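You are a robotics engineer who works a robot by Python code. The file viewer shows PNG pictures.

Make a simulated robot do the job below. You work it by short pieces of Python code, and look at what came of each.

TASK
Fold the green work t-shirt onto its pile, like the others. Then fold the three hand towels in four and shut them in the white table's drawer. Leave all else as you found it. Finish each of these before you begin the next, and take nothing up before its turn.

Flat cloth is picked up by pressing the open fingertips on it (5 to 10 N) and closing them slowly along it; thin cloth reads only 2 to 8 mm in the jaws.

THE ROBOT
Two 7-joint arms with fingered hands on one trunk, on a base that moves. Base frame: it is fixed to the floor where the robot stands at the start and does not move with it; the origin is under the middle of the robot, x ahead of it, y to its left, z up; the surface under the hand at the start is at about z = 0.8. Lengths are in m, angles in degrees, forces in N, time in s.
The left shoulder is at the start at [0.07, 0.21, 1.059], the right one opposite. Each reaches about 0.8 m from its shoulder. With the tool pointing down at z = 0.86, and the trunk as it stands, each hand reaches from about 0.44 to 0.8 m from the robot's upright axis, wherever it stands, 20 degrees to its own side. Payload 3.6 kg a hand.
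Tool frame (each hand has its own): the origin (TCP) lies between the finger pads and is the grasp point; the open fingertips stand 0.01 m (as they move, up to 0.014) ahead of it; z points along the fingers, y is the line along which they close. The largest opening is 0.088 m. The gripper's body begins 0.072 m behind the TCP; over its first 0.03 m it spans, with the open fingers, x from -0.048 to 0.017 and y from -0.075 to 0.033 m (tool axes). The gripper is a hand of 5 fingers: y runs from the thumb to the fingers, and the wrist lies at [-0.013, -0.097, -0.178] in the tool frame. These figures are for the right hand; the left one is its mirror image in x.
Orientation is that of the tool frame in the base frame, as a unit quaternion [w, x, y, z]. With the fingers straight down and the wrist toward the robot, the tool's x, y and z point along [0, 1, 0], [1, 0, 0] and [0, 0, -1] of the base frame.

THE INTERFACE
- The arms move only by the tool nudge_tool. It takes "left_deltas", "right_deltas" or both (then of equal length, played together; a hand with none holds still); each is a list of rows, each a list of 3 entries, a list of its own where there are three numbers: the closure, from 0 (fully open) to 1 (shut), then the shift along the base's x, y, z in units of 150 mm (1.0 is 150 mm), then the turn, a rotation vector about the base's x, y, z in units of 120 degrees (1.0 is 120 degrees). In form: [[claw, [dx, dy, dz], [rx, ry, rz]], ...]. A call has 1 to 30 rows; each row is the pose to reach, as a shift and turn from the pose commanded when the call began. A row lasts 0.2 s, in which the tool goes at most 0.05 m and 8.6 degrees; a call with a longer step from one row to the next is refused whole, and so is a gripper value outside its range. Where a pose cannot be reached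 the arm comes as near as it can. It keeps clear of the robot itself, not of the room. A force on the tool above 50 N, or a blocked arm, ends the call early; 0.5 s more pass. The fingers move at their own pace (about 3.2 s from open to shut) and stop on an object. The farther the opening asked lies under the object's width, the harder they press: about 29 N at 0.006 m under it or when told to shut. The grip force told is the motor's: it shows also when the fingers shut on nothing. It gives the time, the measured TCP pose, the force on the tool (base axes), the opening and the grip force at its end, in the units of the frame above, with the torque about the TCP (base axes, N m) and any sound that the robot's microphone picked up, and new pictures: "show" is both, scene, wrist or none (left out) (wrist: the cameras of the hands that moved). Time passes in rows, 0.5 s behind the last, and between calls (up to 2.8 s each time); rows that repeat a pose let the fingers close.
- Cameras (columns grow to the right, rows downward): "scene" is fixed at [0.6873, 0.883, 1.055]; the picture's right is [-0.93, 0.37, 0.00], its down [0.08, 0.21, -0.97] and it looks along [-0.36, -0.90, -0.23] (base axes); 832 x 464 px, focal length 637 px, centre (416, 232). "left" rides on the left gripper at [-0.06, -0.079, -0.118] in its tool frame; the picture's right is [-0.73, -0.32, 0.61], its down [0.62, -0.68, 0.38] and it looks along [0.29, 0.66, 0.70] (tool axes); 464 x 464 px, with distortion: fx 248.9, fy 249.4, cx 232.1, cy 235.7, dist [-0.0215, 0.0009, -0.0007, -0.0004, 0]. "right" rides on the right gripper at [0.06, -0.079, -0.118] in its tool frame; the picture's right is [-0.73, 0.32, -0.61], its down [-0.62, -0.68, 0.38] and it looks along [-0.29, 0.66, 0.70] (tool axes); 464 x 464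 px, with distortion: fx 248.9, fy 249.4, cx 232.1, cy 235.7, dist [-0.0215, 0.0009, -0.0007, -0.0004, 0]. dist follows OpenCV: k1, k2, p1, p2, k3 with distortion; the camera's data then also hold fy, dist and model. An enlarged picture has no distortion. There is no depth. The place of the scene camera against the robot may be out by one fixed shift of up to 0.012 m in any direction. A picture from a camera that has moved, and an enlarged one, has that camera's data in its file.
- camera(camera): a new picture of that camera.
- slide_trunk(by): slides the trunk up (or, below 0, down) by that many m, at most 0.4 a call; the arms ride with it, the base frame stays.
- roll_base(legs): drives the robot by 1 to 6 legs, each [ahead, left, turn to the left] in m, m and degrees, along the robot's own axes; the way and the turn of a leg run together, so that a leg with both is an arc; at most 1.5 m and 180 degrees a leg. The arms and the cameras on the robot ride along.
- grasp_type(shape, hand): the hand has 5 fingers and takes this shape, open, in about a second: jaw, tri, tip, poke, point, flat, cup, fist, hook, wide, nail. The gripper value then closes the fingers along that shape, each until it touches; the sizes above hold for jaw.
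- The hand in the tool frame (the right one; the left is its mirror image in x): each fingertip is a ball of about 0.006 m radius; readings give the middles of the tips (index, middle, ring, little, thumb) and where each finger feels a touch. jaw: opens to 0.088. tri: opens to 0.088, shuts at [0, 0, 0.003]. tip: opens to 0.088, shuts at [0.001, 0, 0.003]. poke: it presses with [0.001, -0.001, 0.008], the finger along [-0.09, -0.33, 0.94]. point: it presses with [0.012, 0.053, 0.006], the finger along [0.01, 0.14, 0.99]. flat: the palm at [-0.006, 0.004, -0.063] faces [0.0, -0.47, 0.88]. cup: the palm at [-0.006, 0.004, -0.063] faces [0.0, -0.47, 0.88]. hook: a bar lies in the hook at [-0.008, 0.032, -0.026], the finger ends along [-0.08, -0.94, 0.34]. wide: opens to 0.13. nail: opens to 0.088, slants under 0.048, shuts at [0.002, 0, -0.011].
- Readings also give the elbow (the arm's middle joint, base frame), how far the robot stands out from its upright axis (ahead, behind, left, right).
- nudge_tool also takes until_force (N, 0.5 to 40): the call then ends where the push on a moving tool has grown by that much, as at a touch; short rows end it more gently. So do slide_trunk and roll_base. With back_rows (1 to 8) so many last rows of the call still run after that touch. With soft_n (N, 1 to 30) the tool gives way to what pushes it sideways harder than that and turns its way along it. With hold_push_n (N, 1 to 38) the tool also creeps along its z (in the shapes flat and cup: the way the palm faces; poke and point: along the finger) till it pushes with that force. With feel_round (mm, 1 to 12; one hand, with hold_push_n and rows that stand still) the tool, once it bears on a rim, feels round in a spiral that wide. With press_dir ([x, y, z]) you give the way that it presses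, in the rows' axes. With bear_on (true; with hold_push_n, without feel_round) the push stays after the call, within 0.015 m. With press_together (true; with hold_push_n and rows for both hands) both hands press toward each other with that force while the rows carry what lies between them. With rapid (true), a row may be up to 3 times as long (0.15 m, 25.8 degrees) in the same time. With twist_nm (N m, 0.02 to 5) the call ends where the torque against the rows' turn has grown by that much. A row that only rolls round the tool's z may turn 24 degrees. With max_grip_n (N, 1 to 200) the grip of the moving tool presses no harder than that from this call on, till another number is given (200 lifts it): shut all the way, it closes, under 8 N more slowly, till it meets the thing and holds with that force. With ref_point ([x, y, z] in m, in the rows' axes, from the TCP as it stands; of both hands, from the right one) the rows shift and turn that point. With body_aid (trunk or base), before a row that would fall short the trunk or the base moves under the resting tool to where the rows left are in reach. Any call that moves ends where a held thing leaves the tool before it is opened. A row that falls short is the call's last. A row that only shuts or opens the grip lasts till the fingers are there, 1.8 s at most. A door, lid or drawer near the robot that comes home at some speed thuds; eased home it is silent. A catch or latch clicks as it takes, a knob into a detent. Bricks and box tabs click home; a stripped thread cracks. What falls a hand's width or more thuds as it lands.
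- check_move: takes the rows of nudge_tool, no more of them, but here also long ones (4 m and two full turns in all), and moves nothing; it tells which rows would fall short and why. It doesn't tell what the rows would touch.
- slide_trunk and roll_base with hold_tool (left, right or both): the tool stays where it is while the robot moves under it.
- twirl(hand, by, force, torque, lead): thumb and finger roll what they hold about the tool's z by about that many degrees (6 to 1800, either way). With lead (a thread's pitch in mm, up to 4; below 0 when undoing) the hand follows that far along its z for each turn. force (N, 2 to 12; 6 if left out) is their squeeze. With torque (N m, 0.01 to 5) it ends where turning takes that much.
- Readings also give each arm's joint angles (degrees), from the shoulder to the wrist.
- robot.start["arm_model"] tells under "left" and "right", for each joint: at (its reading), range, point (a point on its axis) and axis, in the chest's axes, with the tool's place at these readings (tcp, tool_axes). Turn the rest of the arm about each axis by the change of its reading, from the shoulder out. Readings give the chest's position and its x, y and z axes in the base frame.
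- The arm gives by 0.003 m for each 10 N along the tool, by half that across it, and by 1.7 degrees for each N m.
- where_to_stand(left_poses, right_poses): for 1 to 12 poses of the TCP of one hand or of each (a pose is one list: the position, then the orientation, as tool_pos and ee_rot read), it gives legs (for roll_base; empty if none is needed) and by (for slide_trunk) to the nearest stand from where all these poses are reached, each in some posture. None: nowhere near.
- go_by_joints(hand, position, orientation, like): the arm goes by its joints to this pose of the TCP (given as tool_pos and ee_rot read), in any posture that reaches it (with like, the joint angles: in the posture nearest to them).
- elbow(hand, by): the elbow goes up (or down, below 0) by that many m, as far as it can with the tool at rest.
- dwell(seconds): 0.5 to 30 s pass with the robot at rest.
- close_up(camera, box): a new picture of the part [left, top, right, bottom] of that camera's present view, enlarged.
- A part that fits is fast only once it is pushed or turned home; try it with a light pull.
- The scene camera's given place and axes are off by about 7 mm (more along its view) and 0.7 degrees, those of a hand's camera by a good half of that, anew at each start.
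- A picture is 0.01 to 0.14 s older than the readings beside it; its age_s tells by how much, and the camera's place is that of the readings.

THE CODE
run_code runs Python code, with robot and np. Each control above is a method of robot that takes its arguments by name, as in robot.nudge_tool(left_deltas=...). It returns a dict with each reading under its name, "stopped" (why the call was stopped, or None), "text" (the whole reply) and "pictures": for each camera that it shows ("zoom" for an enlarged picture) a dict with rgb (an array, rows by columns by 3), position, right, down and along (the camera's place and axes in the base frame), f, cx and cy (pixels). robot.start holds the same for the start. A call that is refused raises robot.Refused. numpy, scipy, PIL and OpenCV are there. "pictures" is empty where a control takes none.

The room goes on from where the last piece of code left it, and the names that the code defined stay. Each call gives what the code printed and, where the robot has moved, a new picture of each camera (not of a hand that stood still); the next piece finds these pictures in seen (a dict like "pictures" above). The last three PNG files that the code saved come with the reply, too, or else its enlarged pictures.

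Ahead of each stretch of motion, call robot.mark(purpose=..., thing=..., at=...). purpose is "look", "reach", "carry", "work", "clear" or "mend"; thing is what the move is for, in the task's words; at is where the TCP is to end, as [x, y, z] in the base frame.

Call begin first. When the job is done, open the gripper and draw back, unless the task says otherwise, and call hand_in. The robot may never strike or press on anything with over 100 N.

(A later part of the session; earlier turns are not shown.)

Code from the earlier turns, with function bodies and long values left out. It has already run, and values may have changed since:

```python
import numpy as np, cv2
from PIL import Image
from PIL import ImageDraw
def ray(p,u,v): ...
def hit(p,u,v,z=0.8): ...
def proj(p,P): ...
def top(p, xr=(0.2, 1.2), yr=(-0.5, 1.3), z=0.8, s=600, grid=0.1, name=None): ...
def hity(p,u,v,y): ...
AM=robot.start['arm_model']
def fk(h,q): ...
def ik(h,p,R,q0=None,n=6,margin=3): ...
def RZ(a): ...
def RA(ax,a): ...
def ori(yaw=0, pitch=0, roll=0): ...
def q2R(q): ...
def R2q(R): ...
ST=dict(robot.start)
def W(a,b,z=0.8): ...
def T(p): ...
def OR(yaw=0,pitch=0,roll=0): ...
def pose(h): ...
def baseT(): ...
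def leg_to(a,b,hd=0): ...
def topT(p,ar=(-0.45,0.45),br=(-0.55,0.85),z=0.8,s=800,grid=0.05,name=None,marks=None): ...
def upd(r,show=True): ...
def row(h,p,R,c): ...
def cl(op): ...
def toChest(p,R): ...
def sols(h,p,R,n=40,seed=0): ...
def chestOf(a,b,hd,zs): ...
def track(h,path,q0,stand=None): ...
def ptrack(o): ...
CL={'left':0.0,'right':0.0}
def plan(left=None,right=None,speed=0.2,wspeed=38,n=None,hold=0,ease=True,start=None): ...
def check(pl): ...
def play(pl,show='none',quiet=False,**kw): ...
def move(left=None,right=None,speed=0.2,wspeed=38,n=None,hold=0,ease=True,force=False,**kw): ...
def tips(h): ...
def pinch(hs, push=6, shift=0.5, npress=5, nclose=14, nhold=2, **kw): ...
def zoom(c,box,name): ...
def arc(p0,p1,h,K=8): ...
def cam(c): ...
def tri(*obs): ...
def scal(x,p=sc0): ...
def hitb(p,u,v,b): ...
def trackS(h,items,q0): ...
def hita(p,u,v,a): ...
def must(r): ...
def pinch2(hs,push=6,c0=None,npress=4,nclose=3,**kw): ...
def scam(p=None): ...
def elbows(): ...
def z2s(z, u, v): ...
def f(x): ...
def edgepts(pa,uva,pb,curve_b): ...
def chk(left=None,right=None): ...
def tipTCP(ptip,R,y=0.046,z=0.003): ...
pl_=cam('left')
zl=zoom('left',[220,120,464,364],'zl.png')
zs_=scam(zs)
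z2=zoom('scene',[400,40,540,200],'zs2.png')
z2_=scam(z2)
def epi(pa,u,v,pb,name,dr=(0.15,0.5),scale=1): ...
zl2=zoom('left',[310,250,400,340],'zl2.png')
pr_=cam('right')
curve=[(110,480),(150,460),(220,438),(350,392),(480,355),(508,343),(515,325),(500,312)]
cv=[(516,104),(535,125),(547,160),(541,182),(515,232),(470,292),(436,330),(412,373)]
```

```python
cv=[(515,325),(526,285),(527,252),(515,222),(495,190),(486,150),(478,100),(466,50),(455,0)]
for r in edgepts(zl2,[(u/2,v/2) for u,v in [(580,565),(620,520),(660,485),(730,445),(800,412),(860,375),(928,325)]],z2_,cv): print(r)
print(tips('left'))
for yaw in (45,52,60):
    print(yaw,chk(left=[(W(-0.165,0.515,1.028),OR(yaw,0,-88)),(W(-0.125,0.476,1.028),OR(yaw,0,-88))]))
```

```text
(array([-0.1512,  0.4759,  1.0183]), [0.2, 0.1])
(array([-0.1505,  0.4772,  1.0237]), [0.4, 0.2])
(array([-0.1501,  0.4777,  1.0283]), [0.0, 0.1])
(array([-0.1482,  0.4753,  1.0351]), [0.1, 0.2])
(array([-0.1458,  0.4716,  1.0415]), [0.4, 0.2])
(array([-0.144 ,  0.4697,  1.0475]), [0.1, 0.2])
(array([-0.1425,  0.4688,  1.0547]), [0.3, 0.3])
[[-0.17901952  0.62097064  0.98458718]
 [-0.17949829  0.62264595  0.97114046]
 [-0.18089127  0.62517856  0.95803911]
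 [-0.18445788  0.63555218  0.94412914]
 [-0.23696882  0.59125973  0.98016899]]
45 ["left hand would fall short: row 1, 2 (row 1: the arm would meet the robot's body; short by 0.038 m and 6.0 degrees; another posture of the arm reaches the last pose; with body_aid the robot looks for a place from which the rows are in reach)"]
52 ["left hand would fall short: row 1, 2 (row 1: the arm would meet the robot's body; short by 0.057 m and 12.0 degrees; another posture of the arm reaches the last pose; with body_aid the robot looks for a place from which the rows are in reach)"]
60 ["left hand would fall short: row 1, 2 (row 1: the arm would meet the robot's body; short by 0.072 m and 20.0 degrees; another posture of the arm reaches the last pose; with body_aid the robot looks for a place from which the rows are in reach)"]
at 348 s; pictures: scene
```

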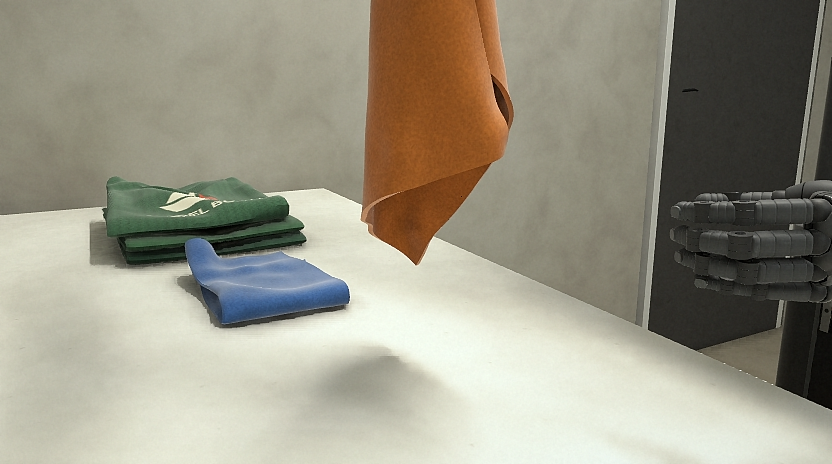

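```python
G=np.array([-0.125,0.476,1.02])
pr,Rr=pose('right'); prT=T(pr)
for sh in [(0,0,0),(0.03,0.05,0),(0.04,0.09,0),(0.06,0.04,0),(0.07,0.08,-0.01)]:
    sh=np.array(sh)
    print(sh,'R',chk(right=[(W(*(prT+sh)),Rr)]))
    for yaw in (35,45):
        d=np.array([np.cos(np.radians(yaw-90)),np.sin(np.radians(yaw-90)),0])
        print('   ',yaw,chk(left=[(W(*(G+sh-0.07*d)),OR(yaw,0,-88)),(W(*(G+sh)),OR(yaw,0,-88))]))
```

```text
[0 0 0] R ['every row is in reach']
    35 ["left hand would fall short: row 2 (row 2: the arm would meet the robot's body; short by 0.022 m and 0.0 degrees; another posture of the arm reaches the last pose; with body_aid the robot looks for a place from which the rows are in reach)"]
    45 ["left hand would fall short: row 1, 2 (row 1: the arm would meet the robot's body; short by 0.036 m and 6.0 degrees; another posture of the arm reaches the last pose; with body_aid the robot looks for a place from which the rows are in reach)"]
[0.03 0.05 0.  ] R ['every row is in reach']
    35 ['every row is in reach']
    45 ["left hand would fall short: row 1, 2 (row 1: the arm would meet the robot's body; short by 0.008 m and 2.0 degrees; another posture of the arm reaches the last pose; with body_aid the robot looks for a place from which the rows are in reach)"]
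[0.04 0.09 0.  ] R ['every row is in reach']
    35 ['every row is in reach']
    45 ['every row is in reach']
[0.06 0.04 0.  ] R ['every row is in reach']
    35 ['every row is in reach']
    45 ["left hand would fall short: row 1, 2 (row 1: the arm would meet the robot's body; short by 0.012 m and 2.0 degrees; another posture of the arm reaches the last pose; with body_aid the robot looks for a place from which the rows are in reach)"]
[ 0.07  0.08 -0.01] R ['every row is in reach']
    35 ['every row is in reach']
    45 ["left hand would fall short: row 2 (row 2: the arm would meet the robot's body; short by 0.029 m and 0.0 degrees; another posture of the arm reaches the last pose; with body_aid the robot looks for a place from which the rows are in reach)"]
at 348 s; pictures: scene
```

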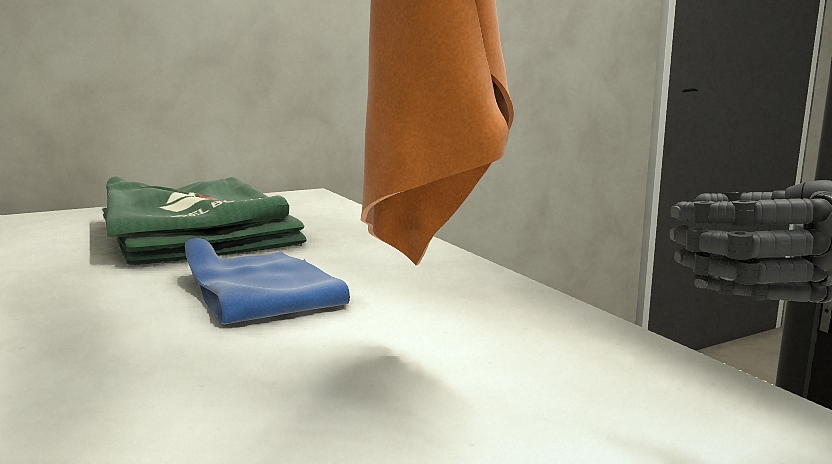

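```python
sh=np.array([0.035,0.09,0]); G2=G+sh; yaw=43
d=np.array([np.cos(np.radians(yaw-90)),np.sin(np.radians(yaw-90)),0]); yv=np.array([np.cos(np.radians(yaw)),np.sin(np.radians(yaw)),0])
robot.mark(purpose='reach',thing='orange hand towel, second corner',at=W(*G2).tolist())
r=move(left=[(W(*(G2-0.075*d-0.005*yv)),OR(yaw,0,-88),0.36)],right=[(W(*(prT+sh)),Rr,None)],speed=0.07,hold=3); must(r)
pl2=cam('left')
zl3=zoom('left',[200,130,440,370],'zl.png')
zs3=zoom('scene',[380,0,700,260],'zs.png'); zs3_=scam(zs3)
```

```text
t 350.7 stopped: None | base [-0.593  0.509 -0.3  ] chest z 1.3935
   left [-0.145   0.6187  1.0195] F [-2.3, 1.4, 1.0] op 0.057 g 0.0 q [-23, -3, -4, 101, 142, -12, -58]
   right [-0.0752  0.4895  1.3901] F [-0.6, 1.1, -1.2] op 0.0044 g 28.5 q [105, 44, -91, 99, 143, -47, -113]
   # left joints allow a turn about the tool's z of: [10.0, -40.0]
   # right joints allow a turn about the tool's z of: [100.0, -130.0]
   # stops so far: 1
at 353 s; pictures: scene, right, left, zl.png, zs.png
```

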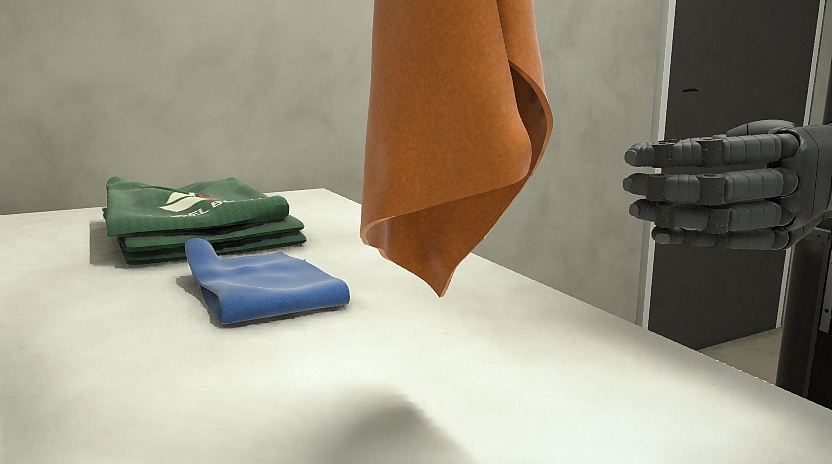

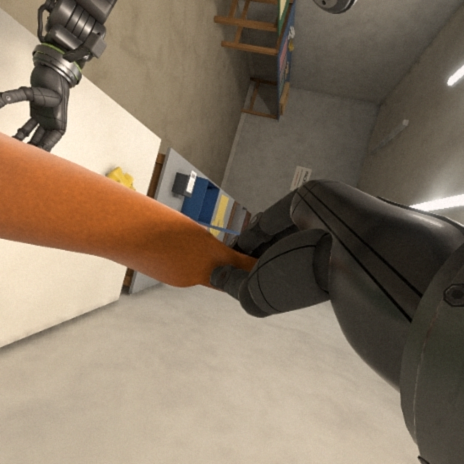

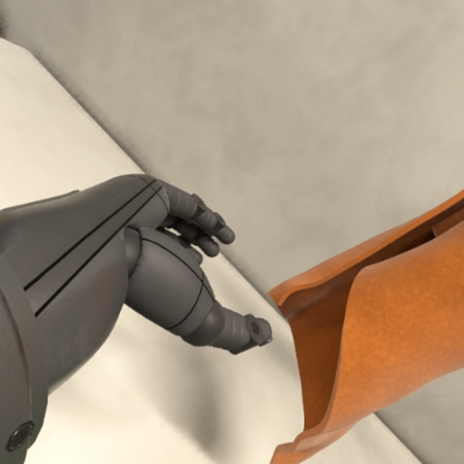

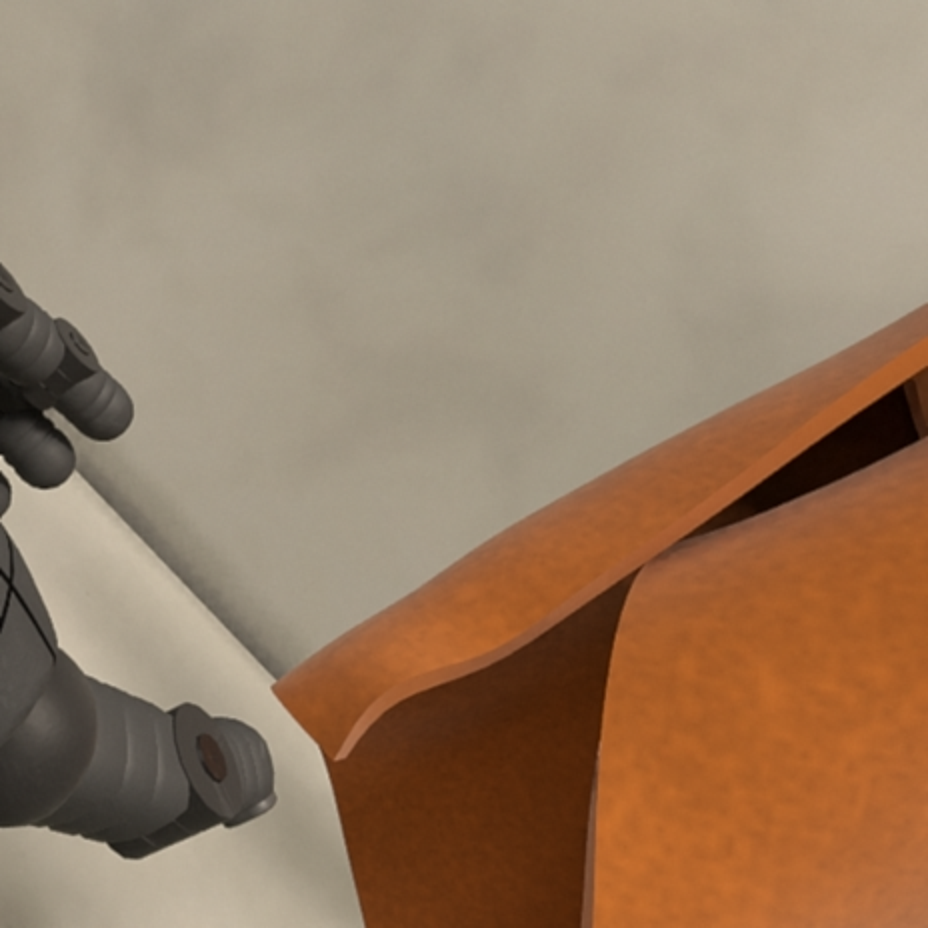

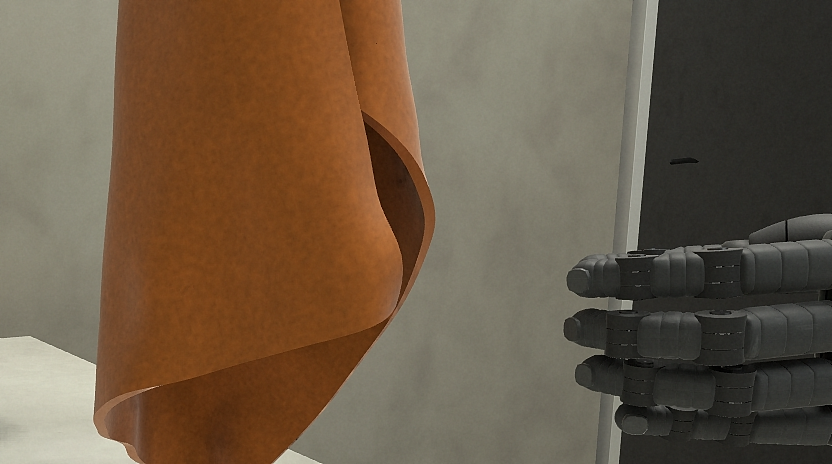

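```python
def shifted(p,shT):
    q=dict(p); q['position']=np.array(p['position'])+(W(*shT)-W(0,0,0)); return q
print('B two left views',tri((shifted(zl2,sh),532/2,620/2),(zl3,342/2,760/2)))
cv=[(160,386),(280,350),(350,333),(385,320),(398,300),(403,270),(398,240),(380,200),(372,160),(362,110),(350,50)]
for r in edgepts(zl3,[(u/2,v/2) for u,v in [(272,688),(300,720),(340,760),(375,712),(420,680),(500,650),(580,595),(650,550),(750,470)]],zs3_,cv): print(r)
cv=[(362,110),(395,135),(420,170),(434,205),(432,240),(410,295),(360,360),(300,435)]
for r in edgepts(zl3,[(u/2,v/2) for u,v in [(645,570),(620,620),(605,700),(598,780),(595,900)]],zs3_,cv): print('CD',r)
print(tips('left'))
```

```text
B two left views (array([-0.1124,  0.5587,  1.0105]), [2.1, 1.0])
(array([-0.095 ,  0.5713,  1.003 ]), [1.7, 2.1])
(array([-0.1019,  0.5652,  1.0048]), [0.0, 0.1])
(array([-0.0403,  0.5196,  0.9786]), [0.0, 0.0])
(array([-0.1097,  0.5615,  1.0213]), [0.1, 0.2])
(array([-0.1073,  0.5605,  1.0317]), [0.3, 0.3])
(array([-0.1035,  0.5545,  1.0468]), [0.1, 0.1])
(array([-0.0997,  0.5528,  1.0649]), [0.2, 0.2])
(array([-0.0967,  0.5509,  1.0802]), [0.3, 0.3])
(array([-0.0932,  0.5508,  1.0988]), [12.1, 12.9])
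CD (array([-0.0992,  0.5494,  1.0759]), [3.1, 3.3])
CD (array([-0.1098,  0.55  ,  1.0683]), [0.1, 0.2])
CD (array([-0.123 ,  0.547 ,  1.0584]), [0.2, 0.2])
CD (array([-0.1331,  0.5423,  1.05  ]), [0.2, 0.2])
CD (array([-0.1451,  0.534 ,  1.0394]), [0.2, 0.1])
[[-0.11771874  0.6387352   1.02416082]
 [-0.11829158  0.6399318   1.0100949 ]
 [-0.11992604  0.64285729  0.9963949 ]
 [-0.12590719  0.65163161  0.98453542]
 [-0.16687504  0.59349999  1.0194914 ]]
at 353 s; pictures: none, as the robot has not moved
```

```python
Gp=np.array([-0.089,0.5565,1.018]); Rl=OR(43,0,-88)
print(chk(left=[(W(*Gp),Rl)]))
r=move(left=[(W(*Gp),Rl,0.38)],speed=0.06,hold=1); must(r)
za=zoom('left',[170,130,410,370],'za.png')
r=move(left=[(W(*Gp),Rl,1.0)],n=10,hold=3,ease=False); must(r)
zb=zoom('left',[170,130,410,370],'zb.png')
zs4=zoom('scene',[340,0,700,300],'zs.png')
```

```text
['every row is in reach']
t 354.9 stopped: None | base [-0.593  0.509 -0.3  ] chest z 1.3934
   left [-0.0892  0.5565  1.0176] F [-2.8, 1.8, 1.0] op 0.0558 g 0.0 q [-12, -9, -8, 91, 158, -9, -79]
   right [-0.0752  0.4891  1.3901] F [-0.4, 0.9, -1.1] op 0.0044 g 29.5 q [105, 44, -91, 99, 143, -47, -113]
   # left joints allow a turn about the tool's z of: [0.0, -40.0]
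   # stops so far: 1
t 359.9 stopped: None | base [-0.593  0.509 -0.3  ] chest z 1.3934
   left [-0.0889  0.5561  1.0183] F [-2.4, 1.5, 0.9] op 0.0054 g 29.1 q [-12, -9, -8, 91, 158, -9, -79]
   right [-0.0752  0.4892  1.3901] F [-0.2, 0.7, -1.2] op 0.0044 g 29.1 q [105, 44, -91, 99, 143, -47, -113]
   # left joints allow a turn about the tool's z of: [0.0, -40.0]
   # stops so far: 1
at 361 s; pictures: scene, left, za.png, zb.png, zs.png
```

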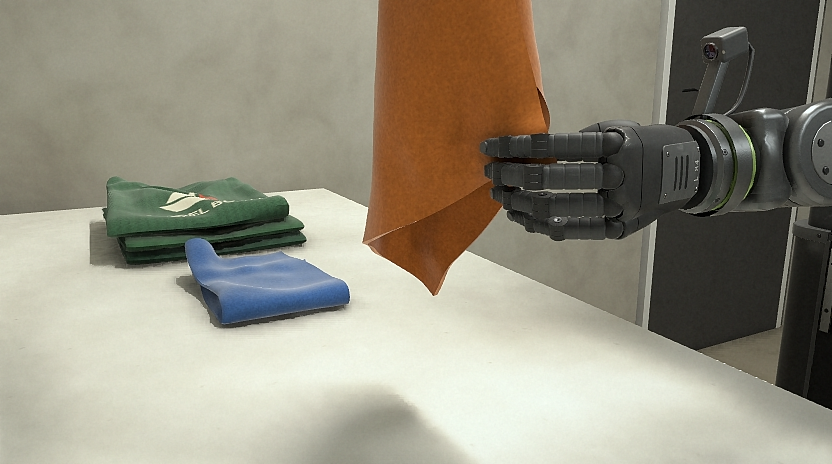

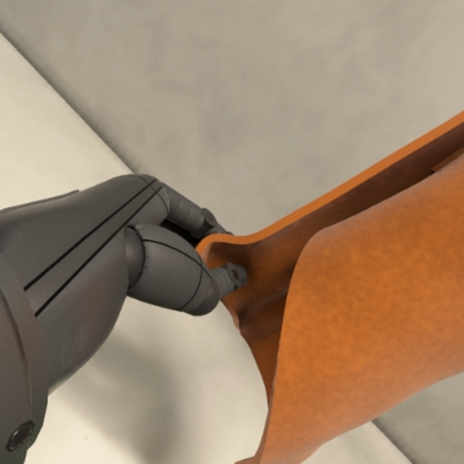

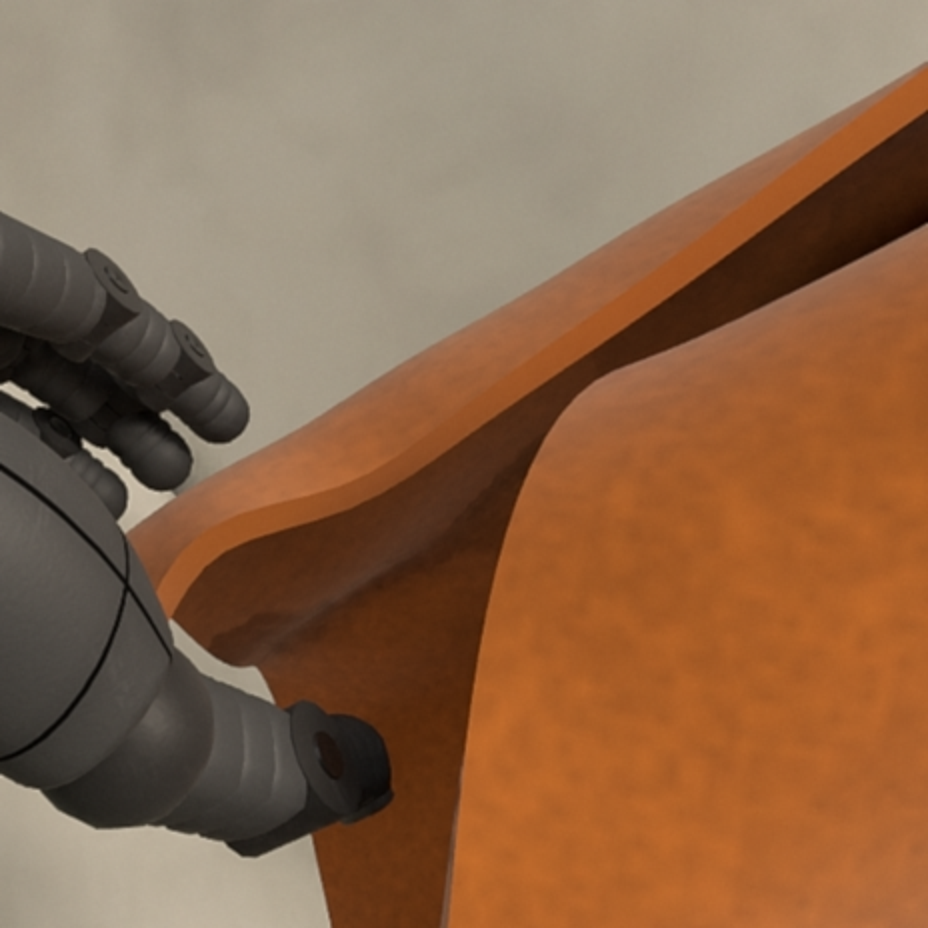

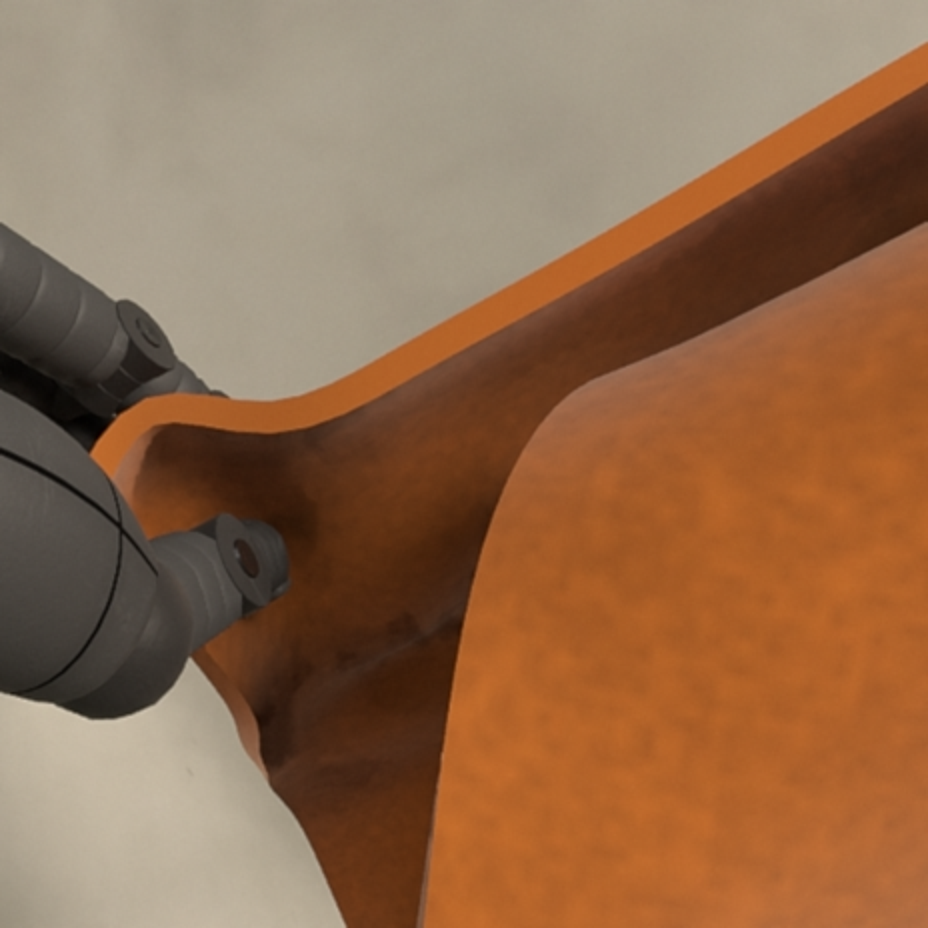

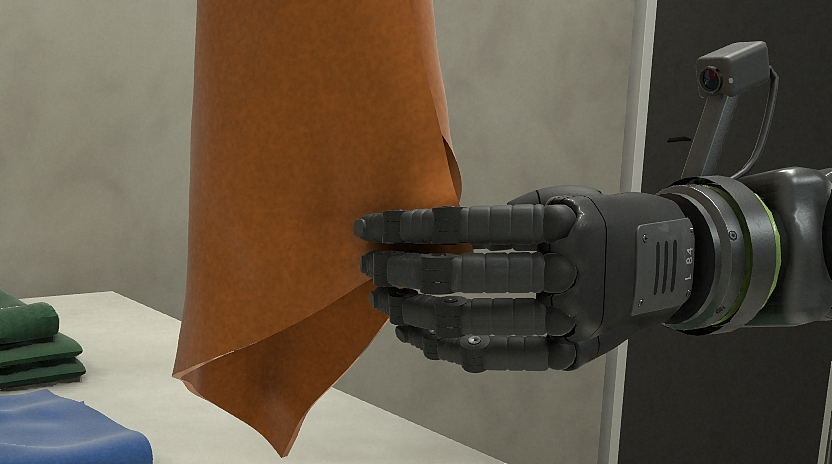

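```python
r=robot.check_move(left_deltas=[[1,[0,0,0],[0,0,0]]]); 
print(pose('left')[0].round(3), T(pose('left')[0]).round(3), ST['clock'], CL)
print(AM['right']['range'], AM['left']['range'])
Lw=[(W(-0.085,0.60,1.07),OR(25,5,-78),None),(W(-0.06,0.63,1.17),OR(5,20,-55),None),(W(-0.03,0.61,1.28),OR(0,42,-25),None),(W(0.0,0.56,1.35),OR(5,58,5),None)]
Rw=[(W(-0.09,0.41,1.35),OR(130,0,-45),None),(W(-0.11,0.33,1.26),OR(120,0,-28),None),(W(-0.12,0.31,1.17),OR(105,0,-10),None),(W(-0.12,0.34,1.10),OR(85,0,0),None)]
pl=plan(left=Lw,right=Rw,speed=0.16)
print(len(pl['left']),[round(float(np.linalg.norm(a[0]-b[0])),3) for a,b in zip(pl['left'],pl['right'])])
for h in ('left','right'):
    print(h); ptrack(track(h,[(x[0],x[1]) for x in pl[h][::2]],ST[h+'_joint angles']))
print(check(pl))
```

```text
[0.5   0.539 1.018] [-0.089  0.556  1.018] 359.9 {'left': 1.0, 'right': 1.0}
[[-66.0, 170.0], [-23.0, 147.0], [-147.0, 147.0], [2.0, 144.0], [-164.0, 164.0], [-81.0, 81.0], [-172.0, 172.0]] [[-66.0, 170.0], [-23.0, 147.0], [-147.0, 147.0], [2.0, 144.0], [-164.0, 164.0], [-81.0, 81.0], [-172.0, 172.0]]
19 [0.373, 0.363, 0.35, 0.338, 0.327, 0.321, 0.32, 0.318, 0.314, 0.314, 0.318, 0.325, 0.333, 0.34, 0.345, 0.349, 0.352, 0.354, 0.354]
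left
     [-12  -9  -6  93 128  -9 -50] margin 14 err 0.0 0.0
     [ -5  23 -26 101 116   7 -15] margin 43 err 0.0 0.0
     [ 19  51 -56 108 123  20  -3] margin 36 err 0.0 0.0
     [ 56  62 -89 113 130  22  -2] margin 31 err 0.0 0.0
     [  87   62 -116  118  144   27  -15] margin 20 err 0.0 0.0
     [ 104   57 -126  124  160   40  -33] margin 4 err 0.0 0.1
     [ 125   40 -146  126  163   56  -27] margin 1 err 0.0 1.1
     [  26    9  -25  126  163   65 -145] margin 1 err 0.001 4.2
     [  31    2  -30  120  149   68 -148] margin 13 err 0.0 0.0
     [  32   -2  -33  116  137   68 -148] margin 13 err 0.0 0.0
right
     [  89   43  -69   99  126  -57 -102] margin 24 err 0.0 0.0
     [  89   49  -71  102  127  -60 -100] margin 21 err 0.0 0.0
     [ 92  56 -78 104 129 -62 -99] margin 19 err 0.0 0.0
     [ 94  62 -86 105 129 -63 -97] margin 18 err 0.0 0.0
     [ 94  63 -92 105 126 -62 -92] margin 19 err 0.0 0.0
     [ 91  62 -95 104 123 -61 -85] margin 20 err 0.0 0.0
     [ 88  60 -96 102 121 -60 -77] margin 21 err 0.0 0.0
     [ 82  59 -93 102 116 -57 -68] margin 24 err 0.0 0.0
     [ 76  57 -91 101 110 -54 -57] margin 27 err 0.0 0.0
     [ 74  55 -89 100 107 -53 -51] margin 28 err 0.0 0.0
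CHECK: ['left hand would fall short: row 13, 14, 15, 16, 17, 18, 19 (row 13: joint 3, 5 at its end (1 is at the shoulder); short by 0.007 m and 2.0 degrees; another posture of the arm reaches the last pose; with body_aid the robot looks for a place from which the rows are in reach)']
False
at 361 s; pictures: scene
```

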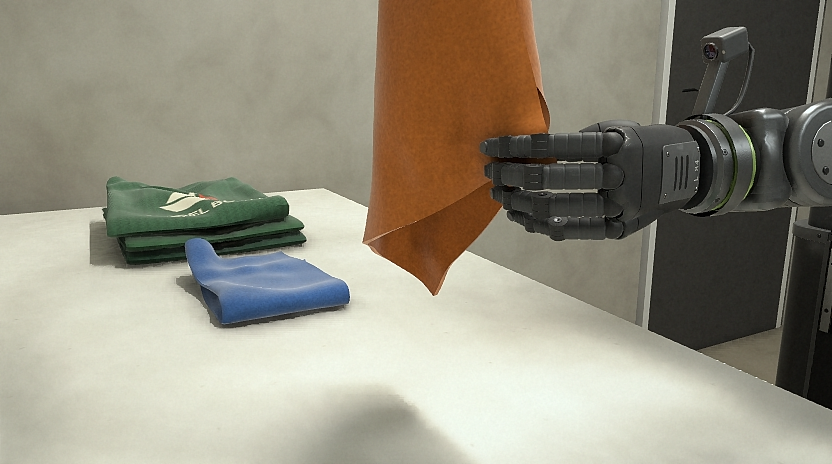

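```python
for name,Lo in {'A':[OR(15,0,-75),OR(-12,5,-55),OR(-20,25,-30),OR(-10,50,0)],
                'B':[OR(10,0,-75),OR(-20,5,-55),OR(-28,25,-25),OR(-10,45,10)],
                'C':[OR(10,0,-75),OR(-20,0,-50),OR(-25,15,-20),OR(-5,35,15)]}.items():
    Lw=[(p,R,None) for p,R in zip([W(-0.085,0.59,1.05),W(-0.07,0.62,1.14),W(-0.05,0.61,1.26),W(-0.02,0.57,1.35)],Lo)]
    Rw=[(W(-0.09,0.42,1.34),OR(128,0,-45),None),(W(-0.11,0.33,1.25),OR(110,0,-25),None),(W(-0.12,0.31,1.17),OR(85,0,-5),None),(W(-0.13,0.34,1.10),OR(55,0,10),None)]
    pl=plan(left=Lw,right=Rw,speed=0.16)
    print(name,len(pl['left']),[round(float(np.linalg.norm(a[0]-b[0])),3) for a,b in zip(pl['left'],pl['right'])])
    for h in ('left',)+(('right',) if name=='A' else ()):
        print(h); ptrack(track(h,[(x[0],x[1]) for x in pl[h][1::3]+pl[h][-1:]],ST[h+'_joint angles']))
    print(check(pl))
```

```text
A 22 [0.376, 0.371, 0.362, 0.351, 0.34, 0.331, 0.323, 0.319, 0.317, 0.314, 0.307, 0.305, 0.308, 0.316, 0.324, 0.332, 0.339, 0.346, 0.352, 0.356, 0.357, 0.357]
left
     [-11  -1 -11  93 120  -6 -37] margin 22 err 0.0 0.0
     [ -5  13 -10  99  72 -26  20] margin 36 err 0.0 0.0
     [  7  28 -14 101  77 -41  21] margin 40 err 0.0 0.0
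     [ 24  41 -25 105  81 -47  22] margin 34 err 0.0 0.0
     [ 37  47 -32 114  68 -47  29] margin 30 err 0.0 0.0
     [ 48  47 -41 123  37 -52  50] margin 21 err 0.0 0.0
     [ 67  44 -64 127   8 -67  72] margin 14 err 0.0 0.0
     [ 52  31 -48 126  -3 -73  54] margin 8 err 0.0 0.0
right
     [  90   44  -70  100  125  -57 -100] margin 24 err 0.0 0.0
     [ 88  51 -72 104 124 -59 -96] margin 22 err 0.0 0.0
     [ 90  60 -81 108 123 -59 -88] margin 22 err 0.0 0.0
     [ 90  64 -89 109 118 -58 -75] margin 23 err 0.0 0.0
     [ 86  63 -91 107 112 -56 -56] margin 25 err 0.0 0.0
     [ 78  63 -89 107 105 -51 -39] margin 30 err 0.0 0.0
     [ 70  61 -86 108  96 -46 -19] margin 35 err 0.0 0.0
     [ 67  60 -83 108  92 -46 -11] margin 35 err 0.0 0.0
CHECK: ['left hand would fall short: row 17, 18, 19, 20, 21, 22 (row 17: joint 3, 5 at its end (1 is at the shoulder); short by 0.01 m and 4.0 degrees; another posture of the arm reaches the last pose; with body_aid the robot looks for a place from which the rows are in reach)']
False
B 24 [0.377, 0.373, 0.365, 0.355, 0.345, 0.336, 0.328, 0.321, 0.318, 0.316, 0.312, 0.307, 0.305, 0.308, 0.315, 0.322, 0.33, 0.337, 0.344, 0.35, 0.355, 0.357, 0.357, 0.357]
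left
     [-11  -2 -10  93 121  -8 -38] margin 21 err 0.0 0.0
     [ -3  16 -14  97  81 -22  15] margin 39 err 0.0 0.0
     [  8  28 -16  97  87 -40  13] margin 41 err 0.0 0.0
     [ 28  41 -30  95  97 -51   9] margin 30 err 0.0 0.0
     [ 39  48 -36 107  83 -46  17] margin 35 err 0.0 0.0
     [ 49  50 -42 118  57 -48  34] margin 26 err 0.0 0.0
     [ 76  50 -70 125  25 -61  69] margin 19 err 0.0 0.0
     [ 122   32 -122  124   19  -75  108] margin 6 err 0.0 0.0
     [ 128   26 -129  123   21  -75  115] margin 6 err 0.0 0.0
True
C 24 [0.376, 0.372, 0.364, 0.354, 0.344, 0.336, 0.328, 0.322, 0.319, 0.317, 0.314, 0.308, 0.305, 0.307, 0.314, 0.322, 0.329, 0.337, 0.344, 0.351, 0.356, 0.358, 0.358, 0.357]
left
     [-11  -1 -10  93 121  -7 -37] margin 22 err 0.0 0.0
     [ -3  16 -14  97  81 -22  15] margin 39 err 0.0 0.0
     [  8  30 -18  98  82 -40  18] margin 41 err 0.0 0.0
     [ 31  44 -35  96  92 -51  18] margin 30 err 0.0 0.0
     [ 50  51 -48 108  79 -50  29] margin 31 err 0.0 0.0
     [ 73  53 -66 116  59 -53  48] margin 28 err 0.0 0.0
     [ 110   44 -103  121   41  -63   82] margin 18 err 0.0 0.0
     [ 134   20 -130  118   43  -71  109] margin 10 err 0.0 0.0
     [ 137   15 -132  117   44  -71  112] margin 10 err 0.0 0.0
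True
at 361 s; pictures: scene
```

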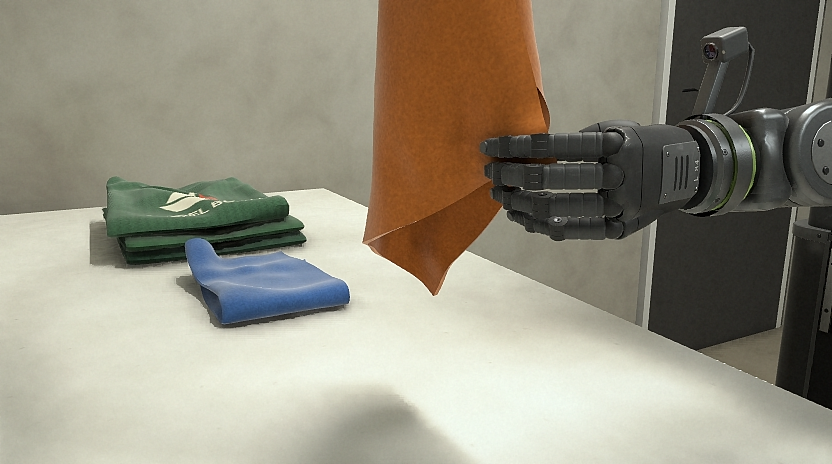

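```python
Lo=[OR(10,0,-75),OR(-20,5,-55),OR(-28,25,-25),OR(-10,45,10)]
Lw=[(p,R,None) for p,R in zip([W(-0.085,0.59,1.05),W(-0.07,0.62,1.14),W(-0.05,0.61,1.26),W(-0.02,0.57,1.35)],Lo)]
Rw=[(W(-0.09,0.42,1.33),OR(130,0,-45),None),(W(-0.11,0.335,1.25),OR(122,0,-28),None),(W(-0.12,0.33,1.17),OR(112,0,-12),None),(W(-0.12,0.37,1.12),OR(100,0,0),None)]
pl=plan(left=Lw,right=Rw,speed=0.16)
print([round(float(np.linalg.norm(a[0]-b[0])),3) for a,b in zip(pl['left'],pl['right'])])
assert check(pl)
robot.mark(purpose='work',thing='orange hand towel: hang it from the second corner',at=Lw[-1][0].tolist())
r=play(pl); must(r)
```

```text
[0.376, 0.37, 0.36, 0.348, 0.337, 0.327, 0.32, 0.316, 0.315, 0.314, 0.307, 0.297, 0.291, 0.292, 0.297, 0.304, 0.31, 0.315, 0.32, 0.323, 0.325, 0.324, 0.322, 0.321]
t 366.5 stopped: None | base [-0.593  0.509 -0.3  ] chest z 1.3924
   left [-0.0206  0.5705  1.3497] F [-0.7, 0.4, -0.8] op 0.0012 g 29.2 q [115, 33, -114, 124, 17, -81, 101]
   right [-0.12    0.3704  1.1199] F [0.3, 0.3, 0.6] op 0.0048 g 28.7 q [98, 46, -118, 97, 131, -49, -72]
   # left joints allow a turn about the tool's z of: [70.0, 0.0]
   # right joints allow a turn about the tool's z of: [30.0, -70.0]
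   # stops so far: 1
at 367 s; pictures: scene, right, left
```

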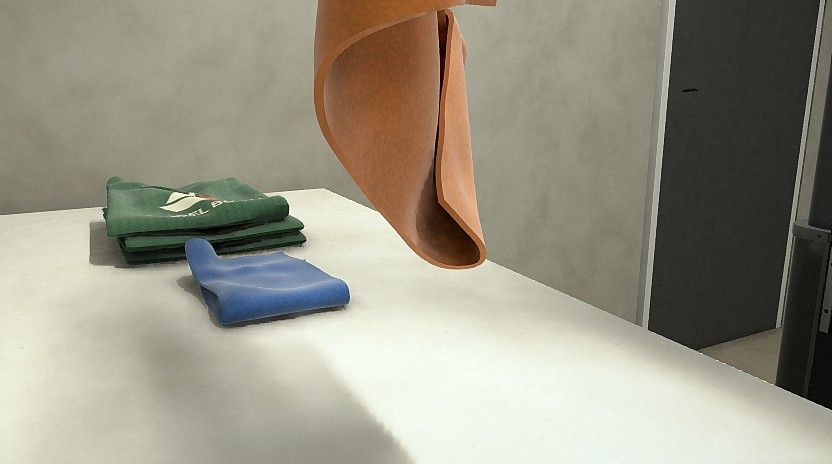

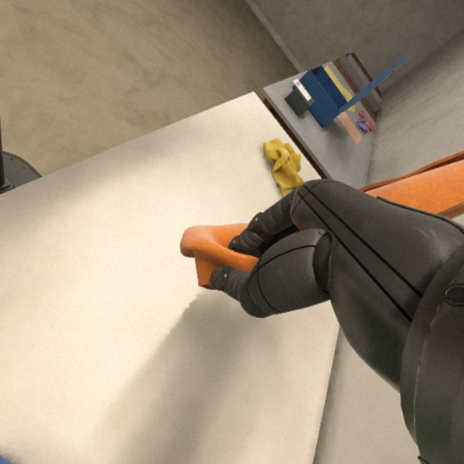

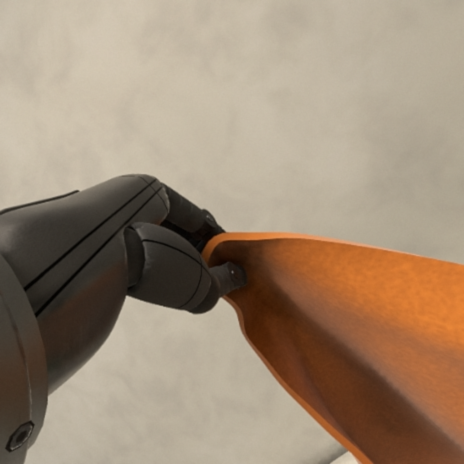

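```python
Rw=[(W(-0.12,0.372,1.115),OR(98,0,0),0.45),(W(-0.16,0.31,1.12),OR(75,0,12),0.42),(W(-0.18,0.25,1.08),OR(30,0,35),0.4),(W(-0.18,0.23,1.03),OR(-15,0,60),0.4)]
pl=plan(right=Rw,speed=0.16,wspeed=38)
ptrack(track('right',[(x[0],x[1]) for x in pl['right'][1::3]+pl['right'][-1:]],ST['right_joint angles']))
print(len(pl['right']),check(pl))
```

```text
[ 84  48 -99  96 118 -57 -65] margin 24 err 0.0 0.0
     [ 81  48 -96  96 116 -58 -63] margin 23 err 0.0 0.0
     [ 80  49 -95  97 115 -58 -62] margin 23 err 0.0 0.0
     [ 78  58 -92 103 114 -56 -48] margin 25 err 0.0 0.0
     [ 69  68 -85 106 116 -54 -37] margin 27 err 0.0 0.0
     [ 52  75 -72 106 119 -47 -28] margin 34 err 0.0 0.0
     [ 26  77 -51 106 121 -38 -19] margin 38 err 0.0 0.0
     [-13  68 -12 106 118 -32 -12] margin 38 err 0.0 0.0
     [-25  50   3 107 105 -29   0] margin 37 err 0.0 0.0
     [-26  40   8 107  97 -32   5] margin 37 err 0.0 0.0
28 True
at 370 s; pictures: scene
```

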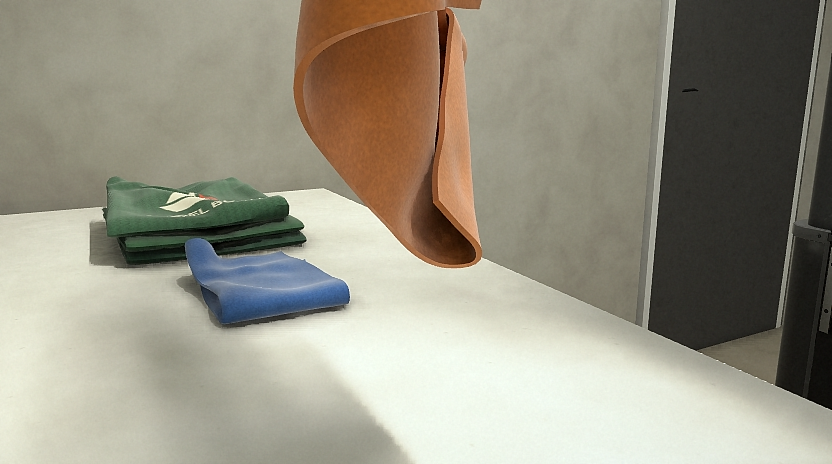

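```python
robot.mark(purpose='reach',thing='orange hand towel, first corner anew with an untwisted grip',at=Rw[-1][0].tolist())
r=play(pl); must(r)
```

```text
t 376.8 stopped: None | base [-0.593  0.509 -0.3  ] chest z 1.3937
   left [-0.0201  0.5696  1.3499] F [-0.6, 1.2, -0.1] op 0.0012 g 29.5 q [115, 33, -114, 124, 17, -81, 101]
   right [-0.1804  0.2293  1.0297] F [1.8, 1.7, -0.1] op 0.0517 g 0.0 q [-24, 65, -14, 107, 162, -10, -43]
   # right joints allow a turn about the tool's z of: [20.0, -80.0]
   # stops so far: 1
at 377 s; pictures: scene, right
```

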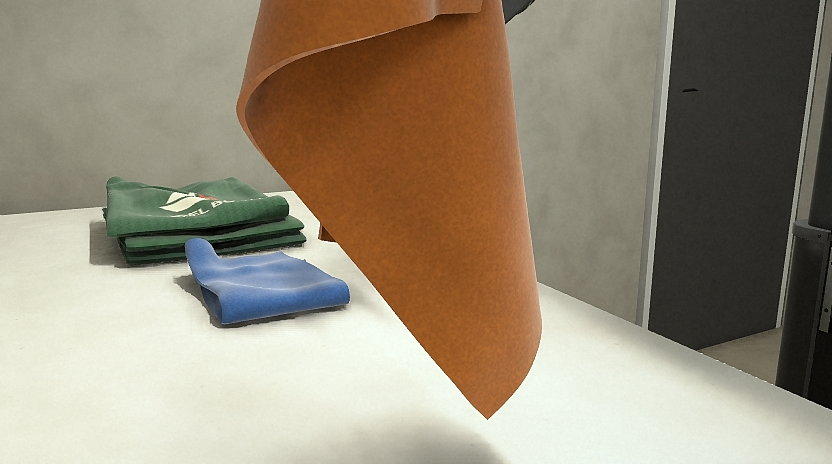

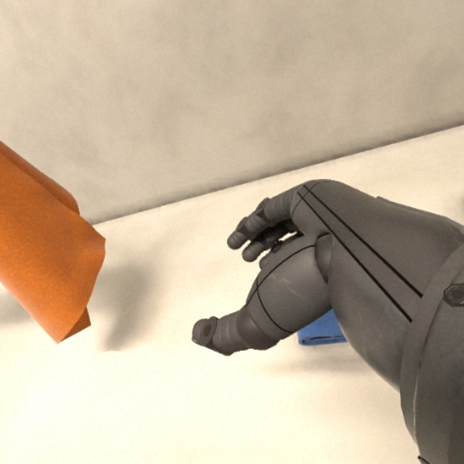

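```python
pr2=cam('right'); zr=zoom('right',[0,130,230,360],'zr.png')
ps2=cam('scene'); ps2_=scam(ps2)
zs5=zoom('scene',[220,130,450,300],'zs.png'); zs5_=scam(zs5)
pl3=cam('left'); Image.fromarray(pl3['rgb']).resize((928,928),Image.BICUBIC).save('l.png')
print(T(pr2['position']))
```

```text
[-0.27496184  0.17932369  1.1406    ]
at 383 s; pictures: zr.png, zs.png, l.png
```

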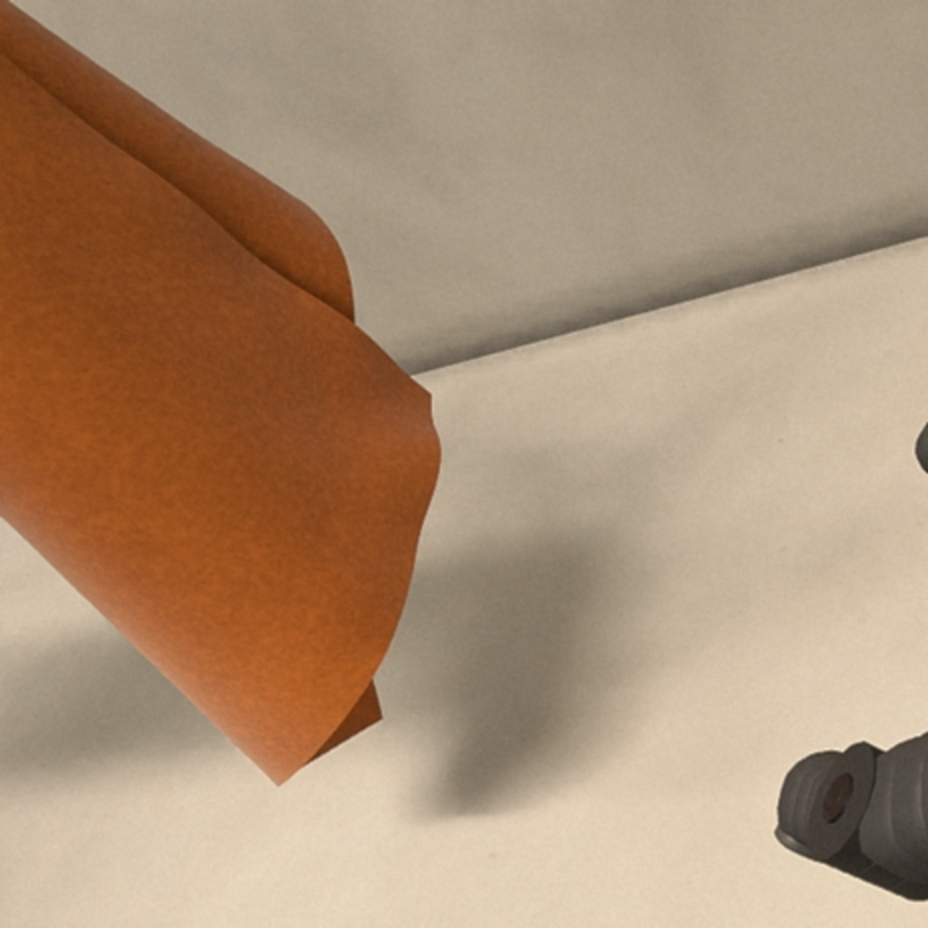

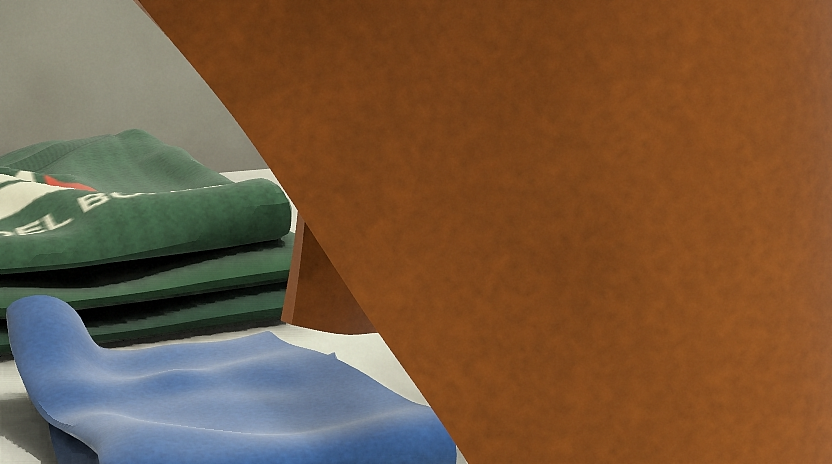

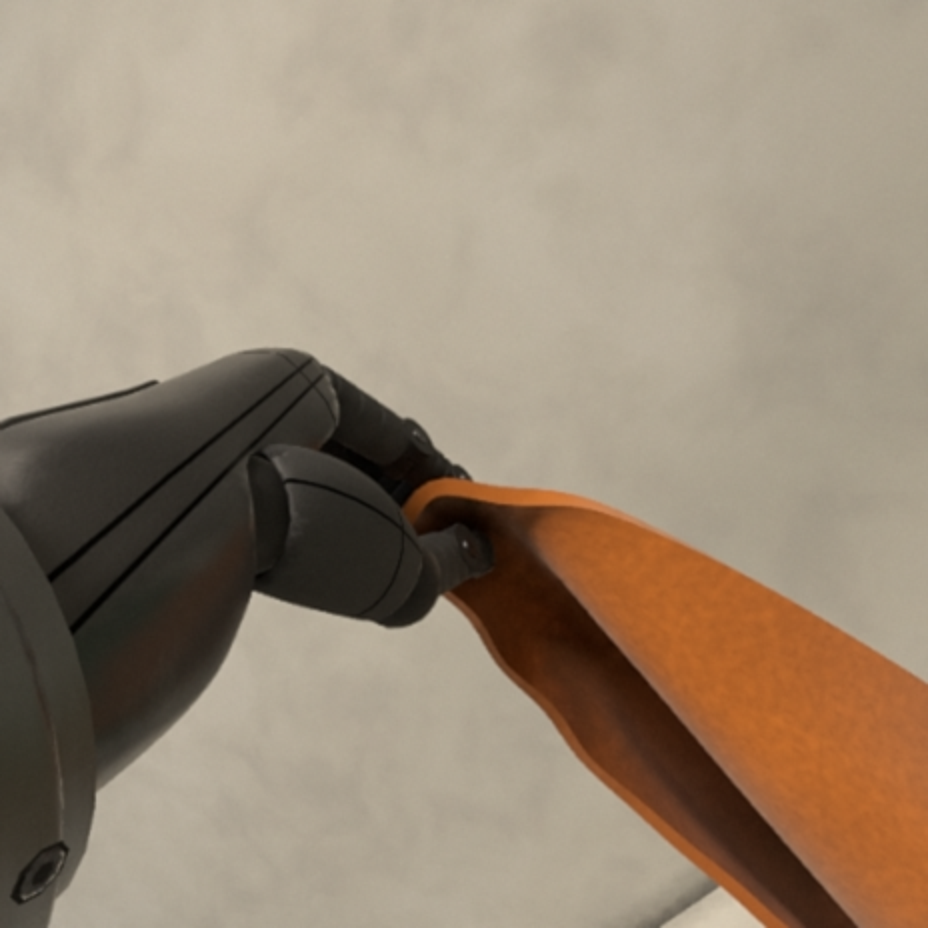

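```python
print('A',tri((zr,431/2,394/2),(zs5_,285,322)))
print('C',tri((zr,382/2,717/2),(ps2_,488,419)))
cv=[(285,322),(310,330),(345,334),(376,332)]
for r in edgepts(zr,[(u/2,v/2) for u,v in [(431,394),(433,420),(441,455),(432,495),(418,545)]],zs5_,cv): print(r)
cv=[(285,322),(298,220)]
for r in edgepts(zr,[(u/2,v/2) for u,v in [(410,374),(385,350),(355,322)]],zs5_,cv): print('long',r)
cv=[(488,419),(520,385),(536,355),(542,325)]
for r in edgepts(zr,[(u/2,v/2) for u,v in [(350,738),(310,762),(280,786)]],ps2_,cv): print('bottom',r)
```

```text
A (array([0.0382, 0.504 , 0.9631]), [2.8, 10.6])
C (array([-0.0538,  0.5779,  0.8544]), [16.3, 20.0])
(array([0.0382, 0.504 , 0.9631]), [2.8, 10.6])
(array([0.0294, 0.5012, 0.9579]), [0.0, 0.0])
(array([0.0098, 0.4902, 0.9522]), [0.1, 0.1])
(array([0.0021, 0.4901, 0.9473]), [10.4, 33.9])
(array([-0.0084,  0.4892,  0.9421]), [23.8, 74.6])
long (array([0.0291, 0.4938, 0.9822]), [0.1, 0.2])
long (array([0.0356, 0.5064, 0.9886]), [4.8, 18.0])
long (array([0.0437, 0.5224, 0.9959]), [10.6, 42.5])
bottom (array([-0.0584,  0.5839,  0.8561]), [7.2, 8.6])
bottom (array([-0.0687,  0.588 ,  0.8622]), [0.0, 0.0])
bottom (array([-0.085 ,  0.585 ,  0.8705]), [0.0, 0.0])
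at 383 s; pictures: none, as the robot has not moved
```

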